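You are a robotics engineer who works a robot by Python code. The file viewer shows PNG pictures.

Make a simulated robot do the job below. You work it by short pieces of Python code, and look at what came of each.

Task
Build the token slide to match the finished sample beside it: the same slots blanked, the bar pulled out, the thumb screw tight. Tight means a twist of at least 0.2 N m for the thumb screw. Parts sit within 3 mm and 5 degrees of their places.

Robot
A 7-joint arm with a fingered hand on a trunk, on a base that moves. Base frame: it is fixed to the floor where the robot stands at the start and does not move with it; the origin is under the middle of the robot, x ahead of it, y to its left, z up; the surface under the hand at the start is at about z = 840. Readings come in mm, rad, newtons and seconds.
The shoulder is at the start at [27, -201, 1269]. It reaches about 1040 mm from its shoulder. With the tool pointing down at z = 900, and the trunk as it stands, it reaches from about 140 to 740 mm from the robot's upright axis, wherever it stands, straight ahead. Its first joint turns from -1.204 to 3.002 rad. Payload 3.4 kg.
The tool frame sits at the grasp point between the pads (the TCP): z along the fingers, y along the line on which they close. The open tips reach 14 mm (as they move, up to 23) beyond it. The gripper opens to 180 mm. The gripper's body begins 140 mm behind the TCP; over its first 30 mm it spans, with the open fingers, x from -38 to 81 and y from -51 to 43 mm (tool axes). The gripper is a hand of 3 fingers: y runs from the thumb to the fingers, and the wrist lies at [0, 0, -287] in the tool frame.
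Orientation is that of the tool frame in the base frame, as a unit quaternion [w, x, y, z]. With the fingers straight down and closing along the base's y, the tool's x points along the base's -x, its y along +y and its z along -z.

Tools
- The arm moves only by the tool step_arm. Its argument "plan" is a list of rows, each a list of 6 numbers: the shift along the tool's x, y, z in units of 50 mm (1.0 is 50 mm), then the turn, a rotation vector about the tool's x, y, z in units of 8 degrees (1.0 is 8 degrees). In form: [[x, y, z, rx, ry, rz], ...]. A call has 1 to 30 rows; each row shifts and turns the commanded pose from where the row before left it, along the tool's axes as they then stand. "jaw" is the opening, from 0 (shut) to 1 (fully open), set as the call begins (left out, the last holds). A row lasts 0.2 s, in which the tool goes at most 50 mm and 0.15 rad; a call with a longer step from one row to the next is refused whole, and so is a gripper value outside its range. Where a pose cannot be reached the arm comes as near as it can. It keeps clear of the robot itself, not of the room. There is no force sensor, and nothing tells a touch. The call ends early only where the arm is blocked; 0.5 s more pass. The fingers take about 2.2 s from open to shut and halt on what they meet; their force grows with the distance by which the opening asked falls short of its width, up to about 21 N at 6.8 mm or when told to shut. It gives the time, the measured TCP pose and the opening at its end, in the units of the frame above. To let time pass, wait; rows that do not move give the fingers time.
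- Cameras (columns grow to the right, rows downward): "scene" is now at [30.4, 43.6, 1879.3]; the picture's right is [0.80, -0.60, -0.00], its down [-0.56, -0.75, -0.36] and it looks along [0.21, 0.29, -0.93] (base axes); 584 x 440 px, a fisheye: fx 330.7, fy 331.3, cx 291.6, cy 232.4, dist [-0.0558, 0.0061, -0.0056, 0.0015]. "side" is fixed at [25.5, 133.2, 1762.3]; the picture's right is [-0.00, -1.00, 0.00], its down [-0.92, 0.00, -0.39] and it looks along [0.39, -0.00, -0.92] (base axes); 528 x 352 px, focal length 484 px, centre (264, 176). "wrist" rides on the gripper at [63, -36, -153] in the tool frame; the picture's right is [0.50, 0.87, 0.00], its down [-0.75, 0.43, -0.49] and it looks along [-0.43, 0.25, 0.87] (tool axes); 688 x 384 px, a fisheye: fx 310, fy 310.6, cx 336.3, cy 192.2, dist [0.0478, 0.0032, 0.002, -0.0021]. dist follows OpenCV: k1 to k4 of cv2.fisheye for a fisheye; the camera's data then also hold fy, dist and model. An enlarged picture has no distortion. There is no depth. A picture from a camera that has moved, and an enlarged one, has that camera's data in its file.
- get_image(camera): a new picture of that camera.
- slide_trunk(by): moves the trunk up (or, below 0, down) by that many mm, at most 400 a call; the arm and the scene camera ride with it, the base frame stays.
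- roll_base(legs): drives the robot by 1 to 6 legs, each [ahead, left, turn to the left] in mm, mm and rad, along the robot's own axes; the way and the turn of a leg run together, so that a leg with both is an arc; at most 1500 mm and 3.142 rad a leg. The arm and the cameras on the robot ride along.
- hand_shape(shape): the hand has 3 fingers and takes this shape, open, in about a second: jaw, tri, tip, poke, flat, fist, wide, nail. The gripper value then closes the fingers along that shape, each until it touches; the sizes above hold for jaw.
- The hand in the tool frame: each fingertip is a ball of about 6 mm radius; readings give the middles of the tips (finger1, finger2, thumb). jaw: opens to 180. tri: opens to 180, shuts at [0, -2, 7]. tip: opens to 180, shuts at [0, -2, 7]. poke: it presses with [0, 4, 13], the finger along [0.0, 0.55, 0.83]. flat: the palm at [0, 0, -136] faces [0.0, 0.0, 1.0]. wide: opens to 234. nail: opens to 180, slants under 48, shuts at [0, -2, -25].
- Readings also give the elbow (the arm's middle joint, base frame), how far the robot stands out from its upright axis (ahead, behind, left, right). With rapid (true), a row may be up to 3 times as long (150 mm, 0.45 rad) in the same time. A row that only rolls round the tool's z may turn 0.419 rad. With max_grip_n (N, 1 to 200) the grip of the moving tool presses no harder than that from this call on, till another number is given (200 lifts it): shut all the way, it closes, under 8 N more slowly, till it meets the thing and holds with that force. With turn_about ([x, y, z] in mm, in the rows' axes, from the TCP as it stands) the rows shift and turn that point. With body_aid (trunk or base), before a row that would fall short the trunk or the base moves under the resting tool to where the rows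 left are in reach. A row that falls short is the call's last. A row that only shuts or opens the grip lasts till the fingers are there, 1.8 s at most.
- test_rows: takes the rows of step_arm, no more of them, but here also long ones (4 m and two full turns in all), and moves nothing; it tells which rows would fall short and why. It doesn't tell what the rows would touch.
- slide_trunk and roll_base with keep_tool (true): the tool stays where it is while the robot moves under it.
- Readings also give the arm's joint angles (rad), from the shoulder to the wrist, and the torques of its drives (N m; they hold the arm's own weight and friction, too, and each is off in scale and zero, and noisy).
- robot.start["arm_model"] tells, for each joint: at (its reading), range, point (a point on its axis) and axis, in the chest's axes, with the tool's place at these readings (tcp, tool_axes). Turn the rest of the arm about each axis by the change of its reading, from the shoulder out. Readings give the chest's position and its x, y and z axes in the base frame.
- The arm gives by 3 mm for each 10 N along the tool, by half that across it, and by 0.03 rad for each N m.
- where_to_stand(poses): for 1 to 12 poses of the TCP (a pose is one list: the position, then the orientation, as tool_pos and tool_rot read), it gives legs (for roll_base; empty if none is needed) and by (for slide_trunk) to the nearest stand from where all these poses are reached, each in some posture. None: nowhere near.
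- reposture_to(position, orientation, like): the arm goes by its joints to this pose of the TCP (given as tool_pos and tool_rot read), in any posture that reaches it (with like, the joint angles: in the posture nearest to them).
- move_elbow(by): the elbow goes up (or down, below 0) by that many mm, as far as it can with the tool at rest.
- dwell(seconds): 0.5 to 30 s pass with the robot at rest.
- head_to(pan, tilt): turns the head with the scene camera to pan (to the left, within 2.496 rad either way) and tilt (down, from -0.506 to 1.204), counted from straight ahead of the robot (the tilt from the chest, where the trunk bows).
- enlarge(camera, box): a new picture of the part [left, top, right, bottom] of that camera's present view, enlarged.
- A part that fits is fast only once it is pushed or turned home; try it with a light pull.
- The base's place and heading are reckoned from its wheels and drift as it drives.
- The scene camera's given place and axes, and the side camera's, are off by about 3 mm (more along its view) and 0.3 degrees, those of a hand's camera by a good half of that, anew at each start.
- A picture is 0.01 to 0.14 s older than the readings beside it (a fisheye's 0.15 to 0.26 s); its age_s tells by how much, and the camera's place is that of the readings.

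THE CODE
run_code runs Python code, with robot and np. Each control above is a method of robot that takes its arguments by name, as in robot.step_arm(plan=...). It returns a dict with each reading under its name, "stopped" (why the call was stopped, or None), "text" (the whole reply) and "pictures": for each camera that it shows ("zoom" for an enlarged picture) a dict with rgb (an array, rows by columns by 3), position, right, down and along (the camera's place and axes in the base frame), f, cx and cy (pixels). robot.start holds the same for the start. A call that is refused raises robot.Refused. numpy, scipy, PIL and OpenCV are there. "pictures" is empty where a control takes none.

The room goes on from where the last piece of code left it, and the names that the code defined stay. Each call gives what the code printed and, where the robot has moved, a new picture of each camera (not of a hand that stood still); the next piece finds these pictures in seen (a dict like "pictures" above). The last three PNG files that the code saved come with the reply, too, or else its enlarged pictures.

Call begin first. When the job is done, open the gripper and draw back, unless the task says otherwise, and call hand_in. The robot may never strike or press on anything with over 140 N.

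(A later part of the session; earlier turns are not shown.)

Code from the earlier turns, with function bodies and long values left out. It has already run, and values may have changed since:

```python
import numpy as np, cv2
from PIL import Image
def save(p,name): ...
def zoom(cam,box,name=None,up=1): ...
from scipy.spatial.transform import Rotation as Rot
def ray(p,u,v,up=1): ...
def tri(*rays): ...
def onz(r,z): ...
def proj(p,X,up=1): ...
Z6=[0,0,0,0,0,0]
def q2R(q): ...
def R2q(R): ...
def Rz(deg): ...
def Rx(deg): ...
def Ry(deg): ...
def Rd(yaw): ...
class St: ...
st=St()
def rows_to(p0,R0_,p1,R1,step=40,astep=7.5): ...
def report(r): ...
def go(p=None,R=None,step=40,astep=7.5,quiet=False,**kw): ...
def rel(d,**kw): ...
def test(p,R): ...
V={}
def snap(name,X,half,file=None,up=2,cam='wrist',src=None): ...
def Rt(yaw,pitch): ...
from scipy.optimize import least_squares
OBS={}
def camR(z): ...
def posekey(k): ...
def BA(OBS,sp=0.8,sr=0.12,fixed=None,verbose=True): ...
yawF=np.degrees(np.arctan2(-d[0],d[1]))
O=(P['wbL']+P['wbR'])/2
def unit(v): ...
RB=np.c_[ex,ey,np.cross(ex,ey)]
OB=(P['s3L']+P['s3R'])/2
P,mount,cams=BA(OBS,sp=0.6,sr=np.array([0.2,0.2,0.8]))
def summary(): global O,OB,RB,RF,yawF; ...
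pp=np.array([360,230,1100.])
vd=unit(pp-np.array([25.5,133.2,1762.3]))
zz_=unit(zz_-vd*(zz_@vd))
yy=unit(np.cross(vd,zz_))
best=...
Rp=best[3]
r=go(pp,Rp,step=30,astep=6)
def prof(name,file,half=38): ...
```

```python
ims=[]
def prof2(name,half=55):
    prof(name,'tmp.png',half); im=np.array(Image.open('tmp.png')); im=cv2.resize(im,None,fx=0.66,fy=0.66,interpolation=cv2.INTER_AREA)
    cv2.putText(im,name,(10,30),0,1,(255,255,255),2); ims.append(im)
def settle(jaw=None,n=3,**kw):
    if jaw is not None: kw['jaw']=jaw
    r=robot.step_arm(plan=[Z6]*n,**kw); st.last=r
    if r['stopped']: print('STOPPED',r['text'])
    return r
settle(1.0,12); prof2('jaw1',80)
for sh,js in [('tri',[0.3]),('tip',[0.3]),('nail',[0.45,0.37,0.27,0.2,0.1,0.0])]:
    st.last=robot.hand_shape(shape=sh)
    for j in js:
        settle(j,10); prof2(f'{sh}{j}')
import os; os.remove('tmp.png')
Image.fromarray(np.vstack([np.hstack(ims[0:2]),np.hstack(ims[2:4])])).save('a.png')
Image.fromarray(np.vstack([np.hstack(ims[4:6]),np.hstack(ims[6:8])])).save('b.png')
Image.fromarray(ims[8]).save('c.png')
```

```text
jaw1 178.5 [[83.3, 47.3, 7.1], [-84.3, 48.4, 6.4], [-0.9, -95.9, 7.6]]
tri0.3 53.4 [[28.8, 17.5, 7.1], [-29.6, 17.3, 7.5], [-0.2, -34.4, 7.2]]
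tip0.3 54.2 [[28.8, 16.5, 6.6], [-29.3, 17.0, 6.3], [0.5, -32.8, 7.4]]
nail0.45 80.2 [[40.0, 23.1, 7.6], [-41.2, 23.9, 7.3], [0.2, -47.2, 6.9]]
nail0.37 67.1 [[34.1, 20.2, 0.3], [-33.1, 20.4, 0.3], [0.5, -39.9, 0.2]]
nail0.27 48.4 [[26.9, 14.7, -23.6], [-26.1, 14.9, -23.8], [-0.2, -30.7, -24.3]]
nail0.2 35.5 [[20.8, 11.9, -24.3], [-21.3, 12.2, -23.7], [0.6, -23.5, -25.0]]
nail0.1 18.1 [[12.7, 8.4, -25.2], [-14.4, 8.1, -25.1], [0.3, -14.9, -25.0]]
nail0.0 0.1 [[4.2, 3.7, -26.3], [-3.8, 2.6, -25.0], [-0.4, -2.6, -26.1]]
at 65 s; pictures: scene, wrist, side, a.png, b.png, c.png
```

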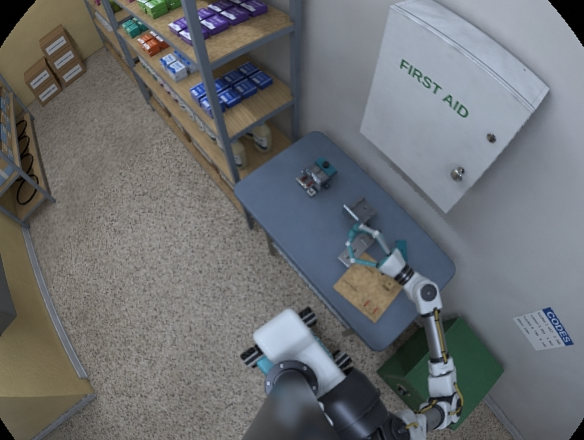

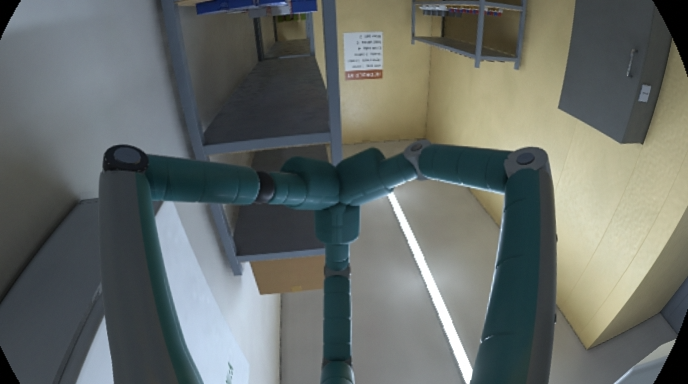

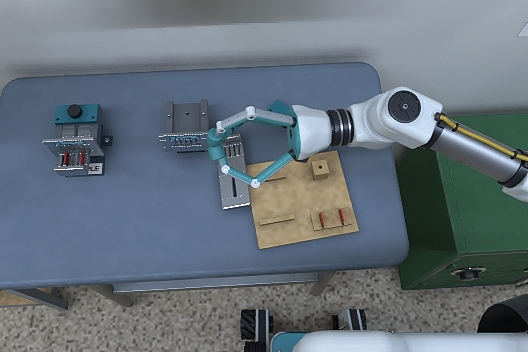

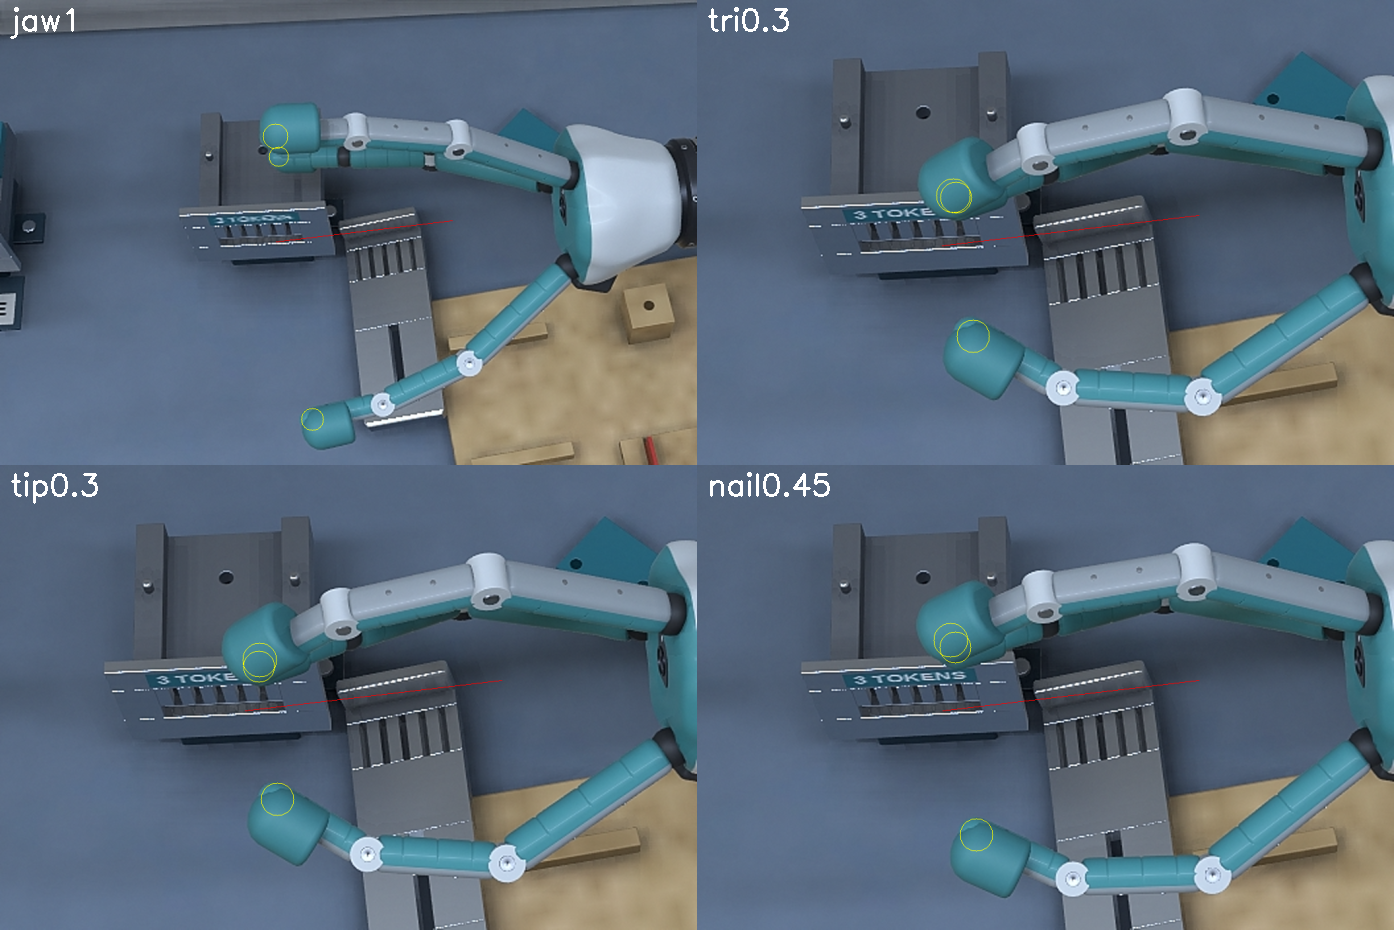

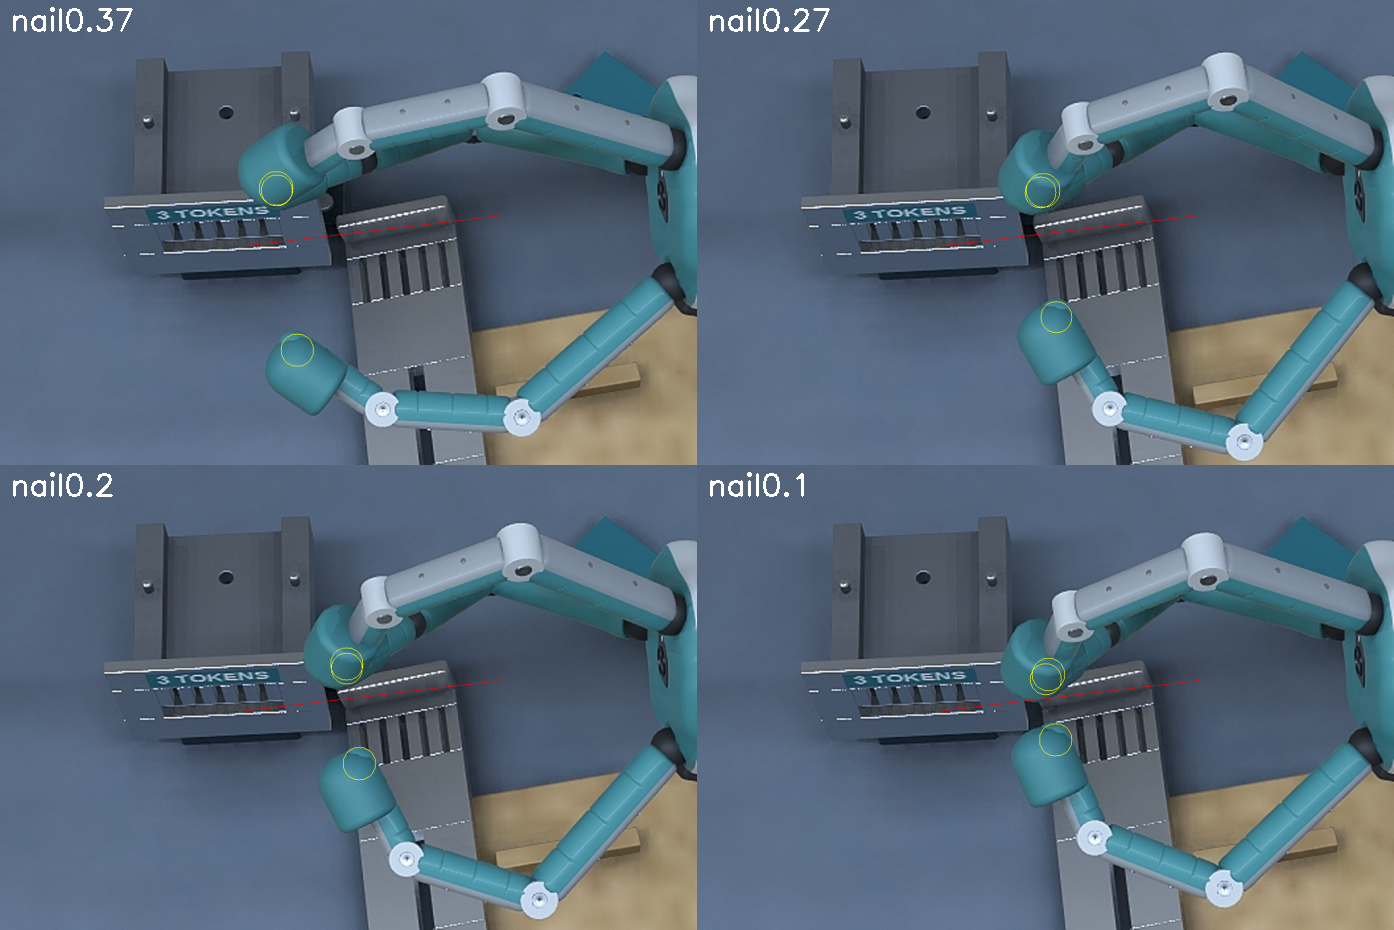

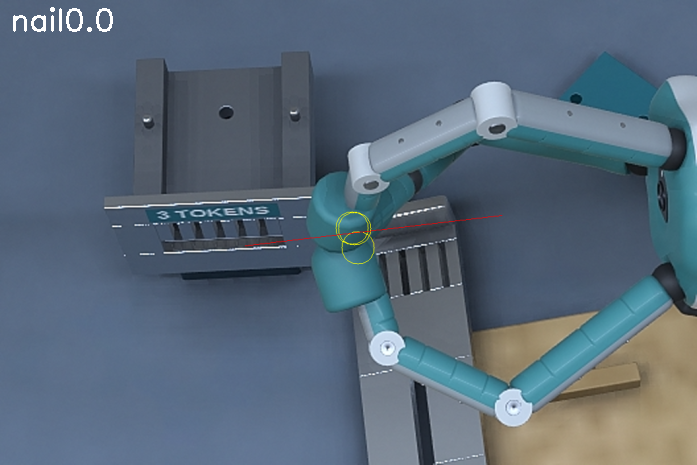

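```python
st.last=robot.hand_shape(shape='jaw')
r=go([350,130,1060],Rd(60),step=30,astep=6,jaw=0.4); print(r['joint angles'],r['elbow'])
r=go([330,330,960],Rd(0),step=30,astep=6); print(r['joint angles'],r['elbow'])
r=go([330,330,872],step=20); print(r['joint angles'],r['elbow'],r['stands out'])
def probe(zs):
    for z in zs:
        r=go([st.p[0],st.p[1],z],quiet=True)
        d=np.array(r['tool_pos'])-st.p
        print(z,d,np.array(r['fingertips'])[:,2],np.array(r['joint torques']),r['gripper_width'])
        if d[2]>2.2: break
probe([868,866,864,862,860,858])
```

```text
t 69.4 cmd [ 350.  130. 1060.] meas-cmd [-0.6 -0.7 -0.5] rot err deg [ 0.11 -0.2   0.1 ] w 71.9 stop None
[1.714, 0.15, -1.737, 2.171, 1.599, -1.375, -0.611] [403.1, -228.9, 1419.2]
t 72.7 cmd [330. 330. 960.] meas-cmd [ 0.4 -1.4 -0.6] rot err deg [-0.11 -0.11  0.11] w 71.9 stop None
[1.497, -0.387, -1.838, 1.55, 1.499, -1.335, 0.382] [365.9, -26.1, 1333.3]
t 74.2 cmd [330. 330. 872.] meas-cmd [ 0.3  0.1 -0.5] rot err deg [-0.11 -0.11  0.11] w 71.9 stop None
[1.272, -0.393, -1.913, 1.426, 1.318, -1.321, 0.328] [345.7, -27.2, 1256.8] [422.0, 256.0, 377.0, 277.0]
868 [ 0.7 -0.1  0.2] [7.  6.8 7.1] [19.66 -4.94  8.21  0.74 -1.1   0.15  0.16] 71.9
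866 [ 1.2 -0.8 -0.4] [7.  6.8 7.1] [19.5  -5.22  7.75  1.59 -0.94  0.1  -0.05] 71.9
864 [ 1.4 -1.8  0.3] [7.  6.8 7.1] [18.99 -4.46  8.76  1.34 -1.12  0.11  0.04] 71.9
862 [ 0.8 -1.   0.2] [7.  6.8 7.1] [19.73 -4.85  9.19  0.68 -1.05  0.11  0.09] 71.9
860 [ 0.4 -1.1  0.5] [7.  6.8 7.1] [20.31 -5.19  7.55  0.72 -0.98  0.11 -0.01] 71.9
858 [ 1.  -1.8 -0.3] [7.  6.8 7.1] [19.89 -3.92  8.6   0.59 -1.04  0.1   0.06] 71.9
at 77 s; pictures: scene, wrist, side
```

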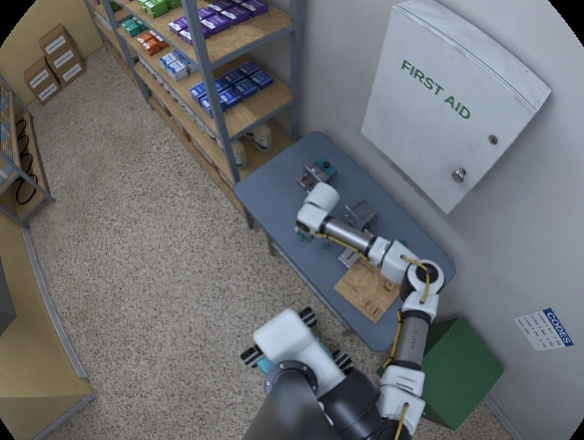

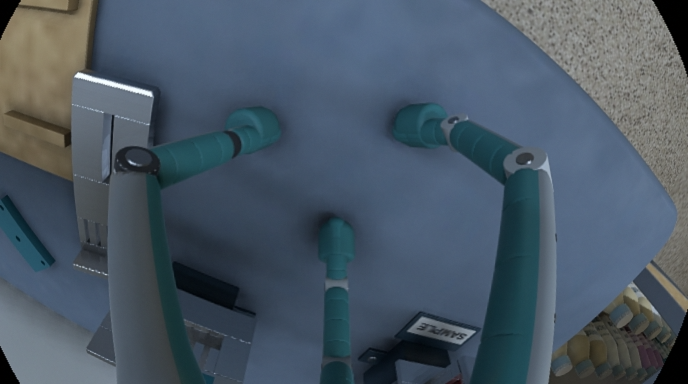

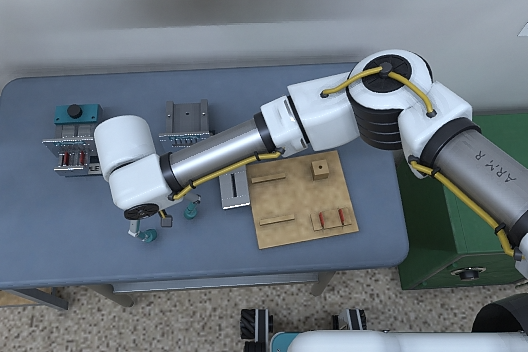

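```python
probe([857,856,855,854,853,852,851,850,849])
snap('t1',st.p+st.R@[-36,21,10],35,'a.png',up=1)
snap('t1s',st.p+st.R@[0,0,10],30,'b.png',cam='side')
```

```text
857 [ 0.6 -1.6  0.4] [7.  6.8 7.1] [19.74 -5.55  7.85  1.09 -0.97  0.12  0.03] 71.9
856 [ 0.4 -0.6  1.1] [7.  6.8 7.1] [19.97 -3.88  8.82  1.32 -1.01  0.02 -0.08] 71.9
855 [ 0.2 -1.8  0.2] [7.  6.8 7.1] [19.17 -5.18  8.2   0.69 -1.14  0.09  0.12] 71.9
854 [ 0.7 -2.2  0.1] [7.  6.8 7.1] [18.85 -4.91  8.48  1.61 -0.88  0.13  0.07] 71.9
853 [ 0.7 -2.2  1.1] [7.  6.8 7.1] [19.05 -4.27  8.    1.05 -0.9  -0.02 -0.02] 71.9
852 [ 1.2 -2.3  1.8] [7.  8.1 7.1] [18.74 -4.49  6.8   0.34 -0.69 -0.06 -0.06] 72.0
851 [ 0.5 -2.3  2.2] [7.  8.1 7.1] [17.53 -3.1   6.18  0.72 -0.86 -0.06  0.12] 72.0
at 80 s; pictures: scene, wrist, side, a.png, b.png
```

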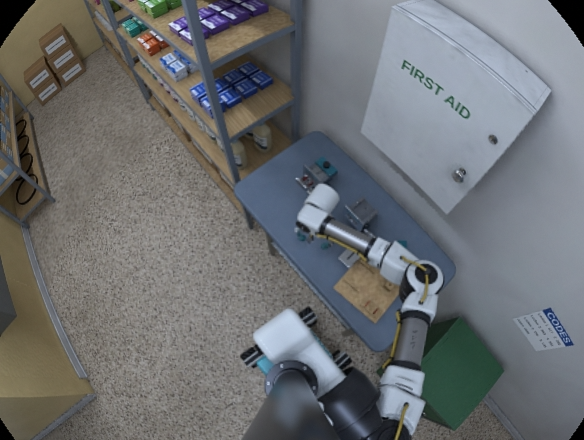

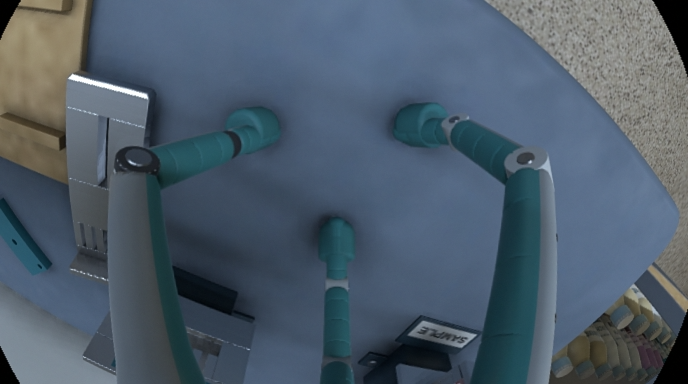

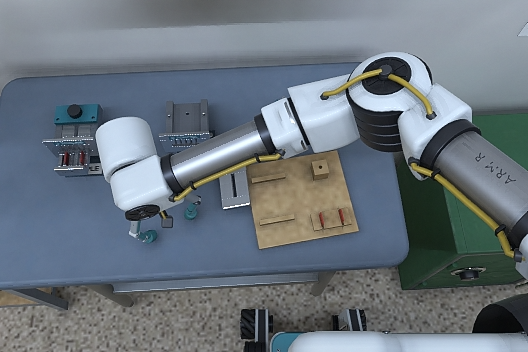

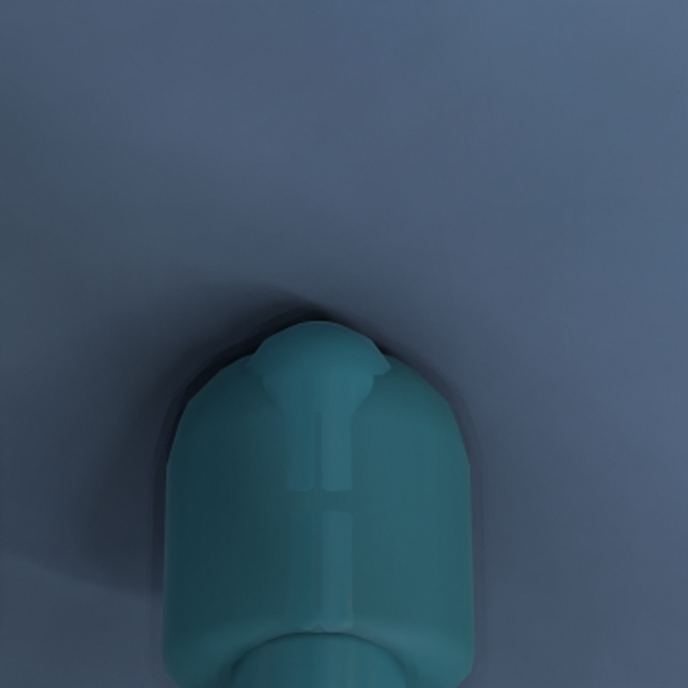

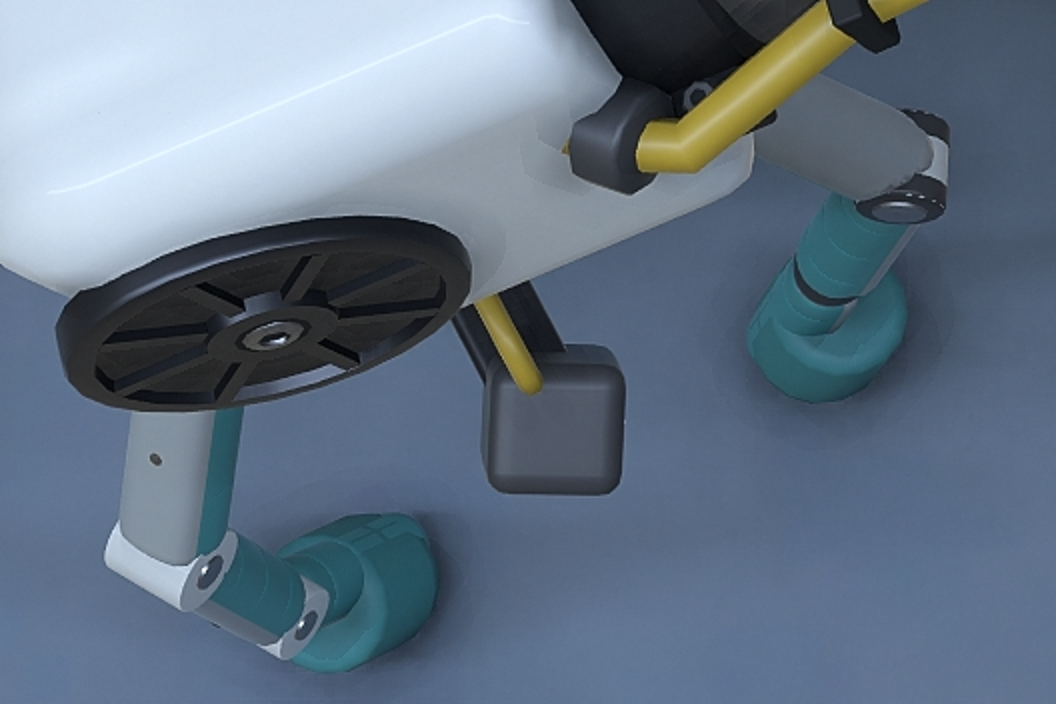

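```python
go([330,330,880],quiet=True); go([350,280,1000],jaw=0.455)
RBg=Rz(-172.2)@Ry(0.2)@Rx(7.8)
Rg=np.c_[RBg[:,1],RBg[:,0],-RBg[:,2]]; print(Rg,np.linalg.det(Rg))
pg=OB+RB@np.array([-8.1,0,-4.0])-Rg[:,2]*7; print(pg)
for t in ([40.7,23.5,7],[-40.7,23.5,7],[0,-47,7]): print(pg+Rg@t, RB.T@(pg+Rg@t-OB))
go([420,210,1000],Rg,step=30,astep=7)
r=go(pg+[0,0,45],step=20); print(r['joint angles'],r['elbow'],r['stands out'],r['fingertips'])
def overlay(z,pts,file,up=2,cam=None,lines=(),col=(255,255,0)):
    im=cv2.resize(np.asarray(z['rgb']).astype('uint8'),None,fx=up,fy=up,interpolation=cv2.INTER_CUBIC)
    zz=dict(z)
    if cam is not None: zz.update(right=cam[0][:,0],down=cam[0][:,1],along=cam[0][:,2],position=cam[1])
    for n,X in pts.items():
        c=proj(zz,X,up)
        if abs(c).max()<5000:
            cv2.circle(im,tuple(int(round(x)) for x in c),3,col,1); cv2.putText(im,n,(int(c[0])+6,int(c[1])-6),0,0.45,col,1)
    for a,b in lines:
        cv2.line(im,tuple(int(round(x)) for x in proj(zz,a,up)),tuple(int(round(x)) for x in proj(zz,b,up)),(255,80,80),1)
    Image.fromarray(im).save(file)
def camM(z):
    R=camR(z); return R@Rot.from_rotvec(np.radians(mount[3:])).as_matrix(), np.array(z['position'])+R@mount[:3]
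z=snap('g1',OB+RB@[25,0,0],120)
overlay(z,{n:P[n] for n in P if n[0]=='s' and n[1].isdigit() or n[0]=='g'},'a.png',cam=camM(z))
```

```text
t 82.9 cmd [ 350.  280. 1000.] meas-cmd [-0.4  1.1 -1.3] rot err deg [-0.11 -0.11  0.11] w 81.4 stop None
[[ 0.13 -0.99  0.02]
 [-0.98 -0.14 -0.13]
 [ 0.14 -0.   -0.99]] 1.0
[462.65 202.96 858.62]
[444.97 158.88 857.13] [15.39 40.7  -4.68]
[434.06 238.78 846.08] [ 15.41 -40.69  -3.31]
[509.36 208.4  851.85] [-55.1   -0.01  -4.01]
t 86.3 cmd [ 420.  210. 1000.] meas-cmd [-0.4 -0.3 -0.5] rot err deg [0.05 0.18 0.25] w 81.4 stop None
t 88.0 cmd [462.65 202.96 903.62] meas-cmd [-0.75 -2.26 -0.52] rot err deg [-0.18 -0.09  0.11] w 81.4 stop None
[1.398, -0.169, -1.88, 1.45, 1.412, -1.417, -1.607] [385.4, -104.9, 1297.1] [546.0, 256.0, 287.0, 270.0] [[40.5, 23.3, 8.8], [-41.0, 24.4, 6.8], [0.5, -46.9, 7.0]]
at 88 s; pictures: scene, wrist, side, a.png
```

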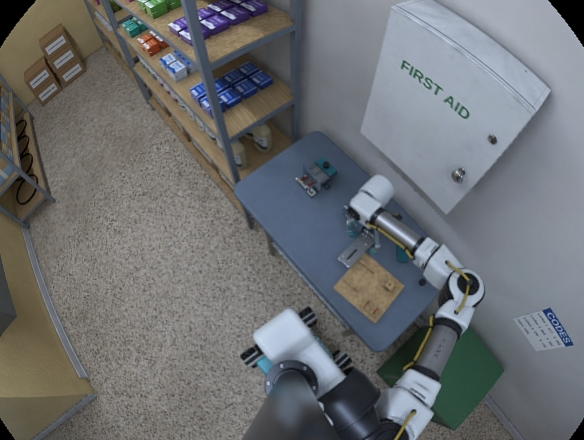

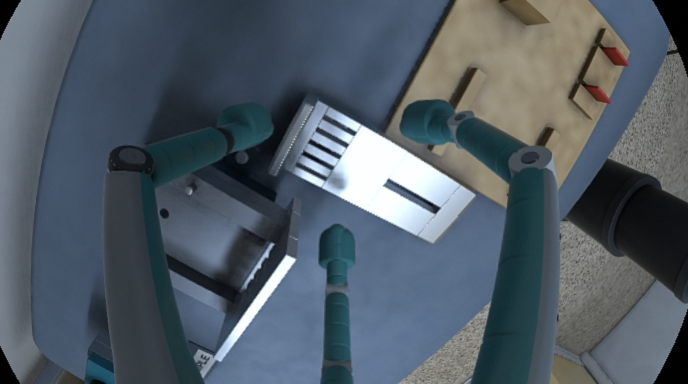

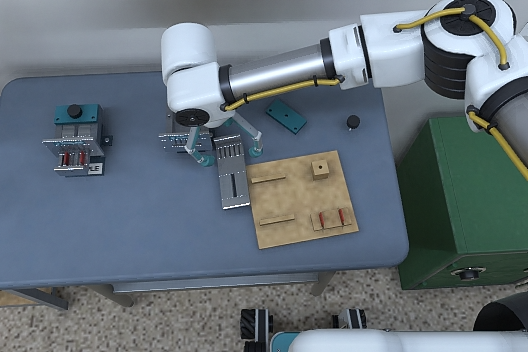

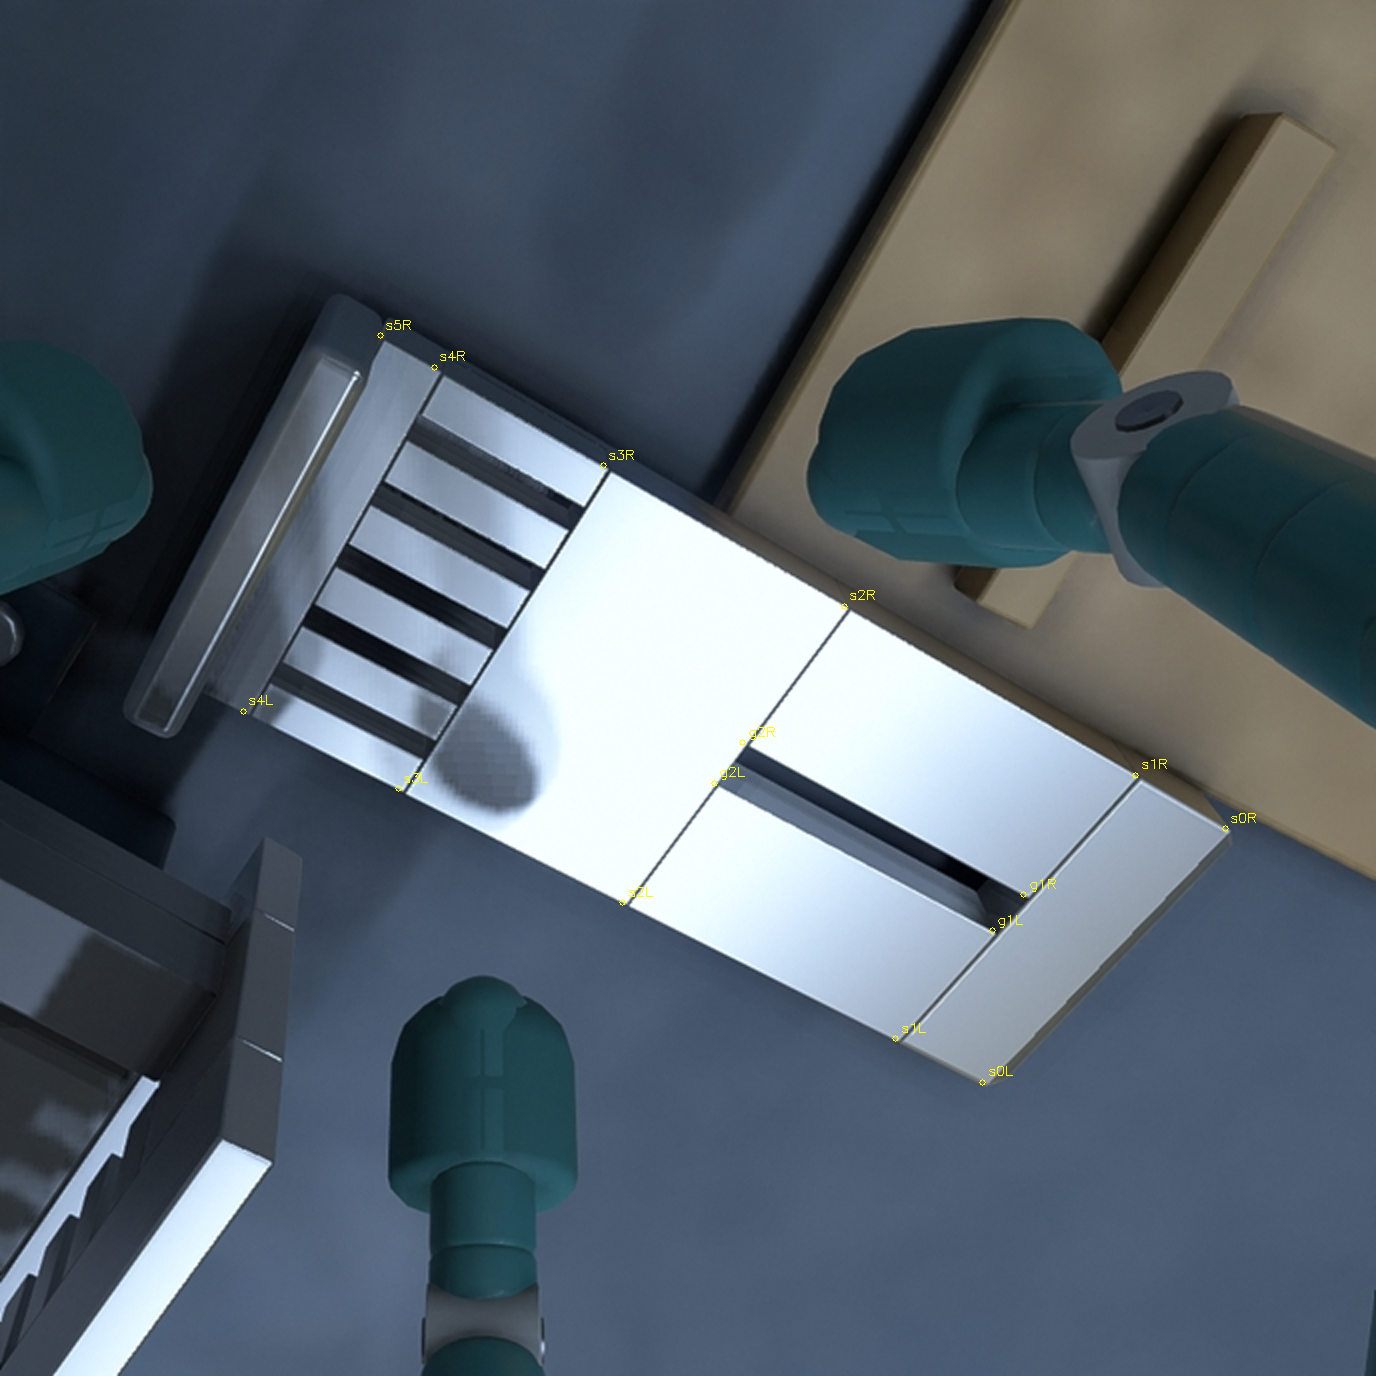

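```python
def meas(): return np.array(st.last['tool_pos']),q2R(st.last['tool_rot'])
def goc(p,R=None,tol=0.8,n=3,axes=(1,1,1),**kw):
    """go, then trim the command until the reading is within tol of p"""
    p=np.array(p,float); r=go(p+st.off,R,quiet=True,**kw)
    for i in range(n):
        e=(p-meas()[0])*np.array(axes)
        if np.linalg.norm(e)<tol: break
        st.off=st.off+np.clip(e*0.7,-2.5,2.5); r=go(p+st.off,quiet=True)
    print('goc want',p,'meas-want',meas()[0]-p,'off',st.off,'rot',np.degrees(Rot.from_matrix(meas()[1]@st.R.T).as_rotvec()),'w',r['gripper_width'],'tq',np.array(r['joint torques']))
    return r
st.off=np.array([0.5,1.5,0.])
pg=OB+RB@np.array([-7.3,0,-4.0])-Rg[:,2]*7
goc(pg-Rg[:,2]*20,step=15)
goc(pg-Rg[:,2]*4,step=8)
goc(pg,step=4,axes=(1,1,0))
z=snap('g2',OB+RB@[0,0,0],110)
overlay(z,{n:P[n] for n in P if n[0]=='s' and n[1].isdigit() or n[0]=='g'},'a.png',cam=camM(z))
print(st.last['fingertips'])
```

```text
goc want [461.42 205.53 878.43] meas-want [-1.72  0.47  0.47] off [-0.38  0.44  0.84] rot [-0.18 -0.09  0.11] w 81.4 tq [24.98 -2.26  8.79  0.33 -0.92 -0.1   0.02]
goc want [461.77 203.38 862.58] meas-want [ 0.73 -0.38 -1.08] off [ 0.18  0.97 -0.38] rot [-0.18 -0.09  0.11] w 81.4 tq [24.1  -3.77  8.26  0.21 -0.88 -0.1  -0.07]
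goc want [461.85 202.85 858.62] meas-want [-0.55  0.35  1.18] off [ 0.18  0.97 -0.38] rot [-0.18 -0.09  0.11] w 81.3 tq [22.39 -1.41  7.76  0.56 -0.84 -0.01 -0.04]
[[40.5, 23.3, 8.8], [-41.0, 24.4, 6.8], [0.5, -46.9, 7.0]]
at 94 s; pictures: scene, wrist, side, a.png
```

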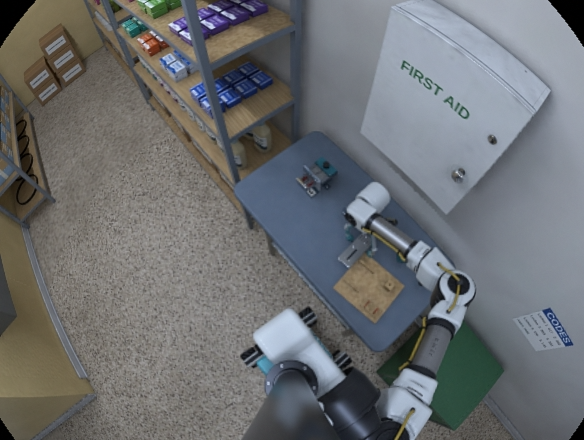

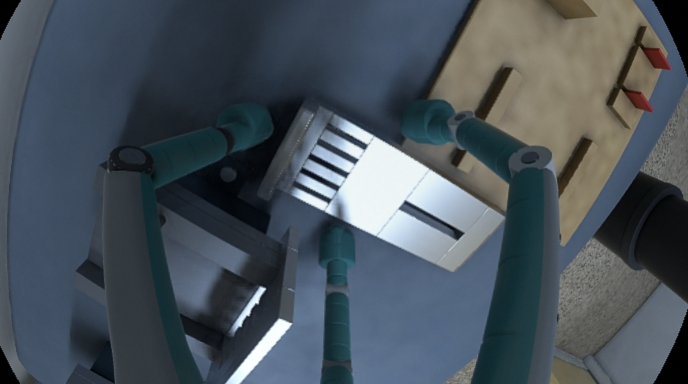

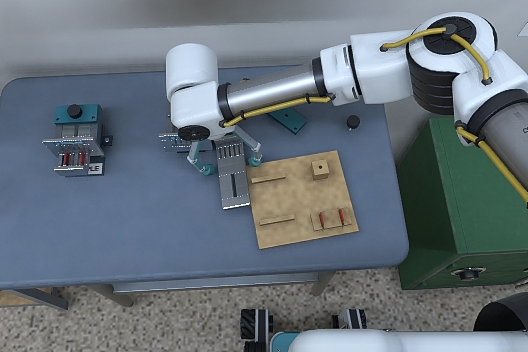

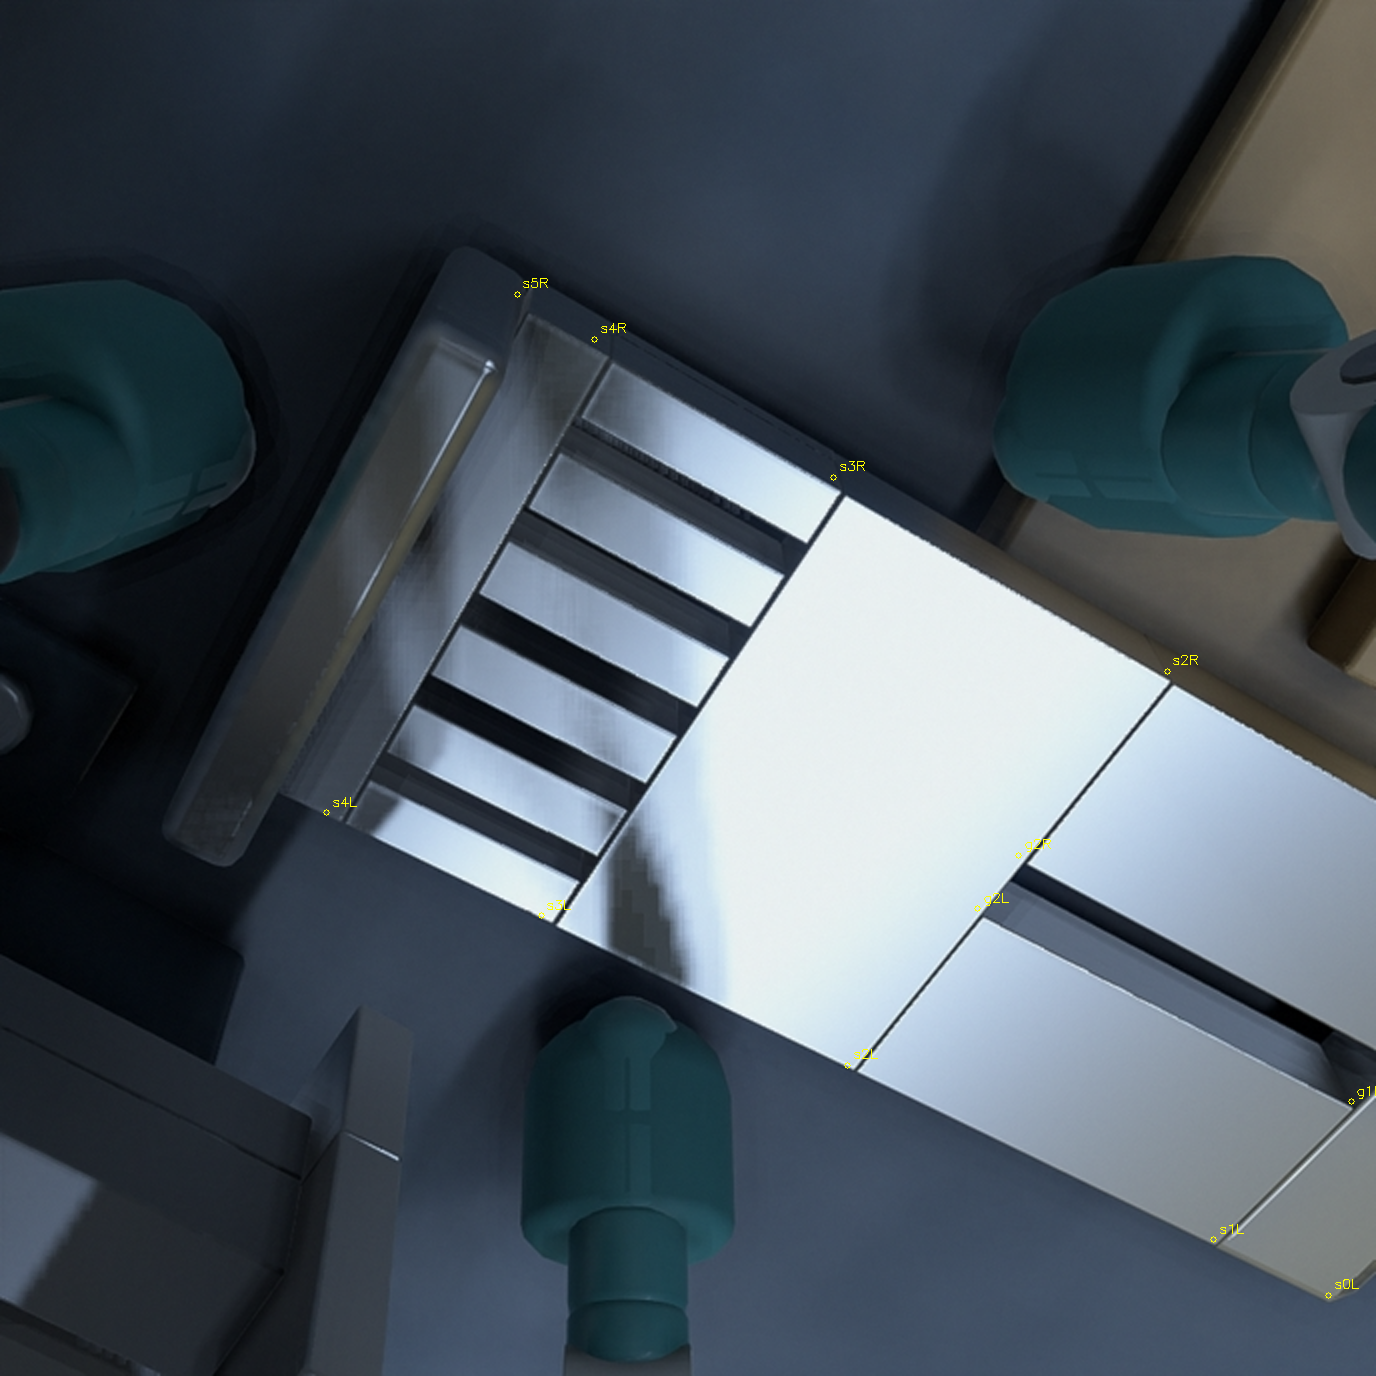

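```python
OBS['g2']=dict(s5R=(528,314),s4R=(609,359),s3R=(843,495),s2R=(1172,683),s4L=(345,822),s3L=(556,924),s2L=(856,1071),s1L=(1219,1246),g2R=(1026,863),g2L=(983,916),g1L=(1353,1107))
OBS['g1']=dict(s5R=(385,343),s4R=(441,375),s3R=(609,472),s2R=(849,610),s1R=(1138,778),s0R=(1227,830),s4L=(253,716),s3L=(405,793),s2L=(628,906),s1L=(901,1043),g2R=(749,746),g2L=(720,787),g1R=(1029,898),g1L=(997,934),ptfR=(271,1163),ptbR=(222,1140),shR=(282,1060),slR=(293,930))
P,mount,cams=BA(OBS,sp=0.7,sr=np.array([0.2,0.2,0.6])); summary()
# nominal camera in tool frame, from the pictures' own data
Rs=[];ts=[]
for k,z in V.items():
    if 'meas' in z and z['rgb'].shape[:2]==(688,688):
        pm,Rm=z['meas']; Rs.append(Rm.T@camR(z)); ts.append(Rm.T@(np.array(z['position'])-pm))
print(np.array(ts).round(1))
RC0=Rot.from_matrix(np.array(Rs)).mean().as_matrix(); tC0=np.mean(ts,0); print(RC0,tC0)
```

```text
mount [-0.08 -1.03 -1.6   0.03 -0.02  0.09]
f0 corr [-1.04  0.1  -0.45 -0.13 -0.08 -0.04] rms 0.92 worst pinR 2.5
f1 corr [ 0.4   0.73 -0.4  -0.15  0.07  0.22] rms 0.72 worst wbL 2.1
f2 corr [-0.35  0.87  0.14  0.08  0.16  0.02] rms 0.43 worst pinL 1.2
f3 corr [-0.09 -0.95  0.36  0.03 -0.   -0.04] rms 0.61 worst wbR 2.3
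b0 corr [-1.04  0.1  -0.45 -0.13 -0.08 -0.04] rms 0.71 worst g2R 1.6
b4 corr [-0.11  0.1  -0.76  0.09  0.07  0.03] rms 0.74 worst htR 1.8
b5 corr [-0.3  -1.13 -0.6  -0.15  0.03  0.58] rms 0.88 worst ptbR 2.9
b6 corr [ 0.27  0.21  0.44  0.27  0.28 -0.95] rms 0.69 worst ptbR 2.1
c4 corr [-0.11  0.1  -0.76  0.09  0.07  0.03] rms 0.49 worst cBb 1.4
c5 corr [-0.3  -1.13 -0.6  -0.15  0.03  0.58] rms 0.51 worst cBb 1.0
c6 corr [ 0.27  0.21  0.44  0.27  0.28 -0.95] rms 0.6 worst hM 1.3
sc4 corr [-0.11  0.1  -0.76  0.09  0.07  0.03] rms 0.72 worst sctip 1.0
sc0 corr [-1.04  0.1  -0.45 -0.13 -0.08 -0.04] rms 1.95 worst sctip 3.3
k5 corr [-0.3  -1.13 -0.6  -0.15  0.03  0.58] rms 0.3 worst k1c 0.7
k6 corr [ 0.27  0.21  0.44  0.27  0.28 -0.95] rms 0.24 worst k1c 0.5
g2 corr [ 1.1  -0.4   1.16  0.04 -0.02  0.01] rms 0.61 worst s3L 1.3
g1 corr [ 0.17  0.25  0.25 -0.08 -0.06 -0.04] rms 0.62 worst ptbR 2.0
yaw 3.604435905630525 roll 0.15396869125745996
[458.22 285.49 895.12]
hole [533.66 289.87 894.22] [75.56 -0.37 -0.89]
pinL [519.21 324.13 913.92] [63.3  34.73 18.8 ]
pinR [523.4  253.98 913.88] [ 63.07 -35.55  18.76]
ptfL [455.3  332.95 942.68] [ 0.07 47.55 47.56]
ptfR [461.36 237.71 942.4 ] [  0.13 -47.89  47.29]
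wbL [456.6  314.06 894.88] [ 0.18 28.62 -0.23]
wtL [456.06 313.48 908.15] [-0.4  28.07 13.03]
wtR [459.72 256.97 907.71] [ -0.3  -28.55  12.6 ]
rLo [555.41 333.31 907.12] [100.01  41.61  12.  ]
rRo [560.86 249.42 906.77] [100.17 -42.45  11.65]
fbL [556.33 319.83 894.63] [100.07  28.11  -0.49]
fbR [560.39 262.81 893.86] [100.54 -29.06  -1.26]
[[-0.99  0.13 -0.02]
 [-0.14 -0.98  0.15]
 [-0.    0.15  0.99]] [453.86 201.52 854.7 ] [-172.15    0.09    8.67]
g1L [363.86 192.86 853.92] [90.34 -3.78 -0.07]
g1R [364.95 185.47 855.18] [90.27  3.8   0.05]
g2L [414.74 199.96 854.09] [38.97 -3.84  0.03]
g2R [415.83 192.58 855.14] [38.89  3.69 -0.05]
htL [484.06 234.56 868.63] [-34.45 -26.19  18.03]
htR [491.61 182.73 876.02] [-34.86  26.7   17.44]
s0L [343.17 213.89 850.54] [107.97 -27.67   0.18]
s0R [350.47 159.58 858.48] [108.15  27.7   -0.23]
s1L [360.42 216.39 850.55] [ 90.54 -27.79   0.18]
s1R [367.83 161.81 858.73] [90.65 27.9  -0.03]
s2L [411.73 223.58 850.52] [ 38.73 -27.92   0.09]
s2R [419.26 168.91 858.96] [38.73 27.91  0.12]
s3L [450.08 228.81 850.35] [  0.03 -27.89  -0.15]
s3R [457.65 174.23 859.05] [-0.03 27.89  0.15]
s4L [474.8  232.16 850.47] [-24.92 -27.83  -0.07]
s4R [482.62 177.64 859.17] [-25.23  27.94   0.22]
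s5R [490.6  178.82 858.99] [-33.3   27.83   0.04]
cA [513.62  63.54 848.37]
cAb [513.54  63.61 838.84]
cB [567.7  127.95 847.67]
cBb [567.58 128.05 838.02]
cC [596.91 102.38 849.31]
cD [544.15  38.05 848.27]
hL [569.17 117.79 848.04]
hM [555.88  83.04 848.31]
hR [524.14  63.73 848.14]
k1a [304.18  16.85 868.21]
k1b [327.55  21.34 867.8 ]
k1c [327.98  19.01 867.93]
k1d [304.52  14.51 868.15]
sctip [527.93 -57.18 837.33]
sctop [525.65 -56.03 880.67]
w1a [295.65  32.24 852.73]
w1b [329.76  38.81 852.91]
w1c [332.79  23.4  853.03]
[[  63.   -37.4 -153. ]
 [  62.8  -37.8 -151.8]
 [  61.9  -36.6 -153.1]
 [  62.8  -37.8 -151.8]
 [  62.8  -37.8 -151.8]
 [  61.9  -36.6 -153.1]
 [  62.7  -38.1 -152.5]
 [  62.7  -38.1 -152.5]
 [  62.7  -38.1 -152.5]
 [  62.7  -38.1 -152.5]
 [  62.4  -35.1 -153.6]
 [  62.4  -35.1 -153.6]
 [  62.4  -35.1 -153.6]
 [  62.4  -35.1 -153.6]
 [  64.2  -38.3 -153. ]
 [  64.2  -38.3 -153. ]
 [  64.2  -38.3 -153. ]
 [  64.2  -38.3 -153. ]
 [  62.7  -36.1 -155.2]
 [  63.2  -36.5 -152.9]
 [  63.1  -35.8 -151.9]]
[[ 0.5  -0.75 -0.43]
 [ 0.87  0.44  0.25]
 [-0.   -0.49  0.87]] [  62.91  -37.06 -152.9 ]
at 94 s; pictures: none, as the robot has not moved
```

```python
tC0=np.array([63,-36.35,-153.])
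def camT():  # camera in the tool frame
    return RC0@Rot.from_rotvec(np.radians(mount[3:])).as_matrix(), tC0+RC0@mount[:3]
w=27.85
BAR=dict(s0L=(108,-w+.15,0),s0R=(108,w-.15,0),s1L=(90.5,-w,0),s1R=(90.5,w,0),s2L=(38.75,-w,0),s2R=(38.75,w,0),s3L=(0,-w,0),s3R=(0,w,0),s4L=(-25.1,-w,0),s4R=(-25.1,w,0),s5R=(-33.2,w,0),s5L=(-33.2,-w,0),g1L=(90.3,-3.78,0),g1R=(90.3,3.78,0),g2L=(38.9,-3.78,0),g2R=(38.9,3.78,0),htL=(-34.6,-26.4,17.7),htR=(-34.6,26.4,17.7))
BAR={k:np.array(v,float) for k,v in BAR.items()}
def pnp(z,model,obs,Rinit,tinit,up=2,verbose=True,prior=None):
    """object pose in the tool frame"""
    Rc,tc=camT(); ns=list(obs); M=np.array([model[n] for n in ns]); uv=np.array([obs[n] for n in ns],float); c0=M.mean(0)
    def pose(x):
        R=Rot.from_rotvec(np.radians(x[3:])).as_matrix()@Rinit; return R,tinit+Rinit@c0+x[:3]-R@c0
    def f(x):
        R,t=pose(x); c=(M@R.T+t-tc)@Rc
        e=((np.c_[z['cx']+z['f']*c[:,0]/c[:,2],z['cy']+z['f']*c[:,1]/c[:,2]]+0.5)*up-0.5-uv).ravel()
        return e if prior is None else np.r_[e,x/np.array(prior)*1.5]
    s=least_squares(f,np.zeros(6),loss='soft_l1',f_scale=2.); e=f(s.x)[:2*len(ns)].reshape(-1,2)
    if verbose: print('pnp rms',np.sqrt((e**2).mean()).round(2),'worst',ns[np.argmax((e**2).sum(1))],np.abs(e).max().round(1),'delta',s.x)
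    return pose(s.x)
def inv(T): return T[0].T,-T[0].T@T[1]
def mul(A,B): return A[0]@B[0],A[0]@B[1]+A[1]
def ap(T,x): return T[0]@np.array(x,float)+T[1]
def Tcmd(): return st.R,st.p
def ovt(z,pts,file,balls=(),lines=(),up=2):
    """overlay of tool-frame points"""
    Rc,tc=camT(); zz=dict(z); zz.update(right=Rc[:,0],down=Rc[:,1],along=Rc[:,2],position=tc)
    im=cv2.resize(np.asarray(z['rgb']).astype('uint8'),None,fx=up,fy=up,interpolation=cv2.INTER_CUBIC)
    I=lambda c:tuple(int(round(x)) for x in np.clip(c,-20000,20000))
    for n,X in pts.items():
        c=I(proj(zz,X,up)); cv2.circle(im,c,3,(255,255,0),1); cv2.putText(im,n,(c[0]+6,c[1]-6),0,0.45,(255,255,0),1)
    for b in balls:
        b=np.array(b,float); d=unit(b-tc); u=unit(np.cross(d,[0,0,1.])); v=np.cross(d,u)
        cv2.polylines(im,[np.array([I(proj(zz,b+6*(u*np.cos(a)+v*np.sin(a)),up)) for a in np.linspace(0,6.283,40)],np.int32)],True,(255,160,0),1)
    for a,b in lines: cv2.line(im,I(proj(zz,a,up)),I(proj(zz,b,up)),(255,80,80),1)
    Image.fromarray(im).save(file)
def tips(r_,z_=7): return [np.array([0.866*r_,0.5*r_,z_]),np.array([-0.866*r_,0.5*r_,z_]),np.array([0,-r_,z_])]
Tb=mul(inv(Tcmd()),(RB,OB))
Tb=pnp(V['g2'],BAR,OBS['g2'],*Tb)
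for t in tips(47): print(ap(inv(Tb),t))
ovt(V['g2'],{},'a.png',balls=tips(47))
```

```text
pnp rms 0.9 worst s5R 2.1 delta [-1.62 -0.18  1.63 -0.38 -0.18  0.06]
[15.25 41.59 -2.21]
[ 15.24 -39.81  -1.23]
[-55.25   0.91  -1.13]
at 94 s; pictures: a.png
```

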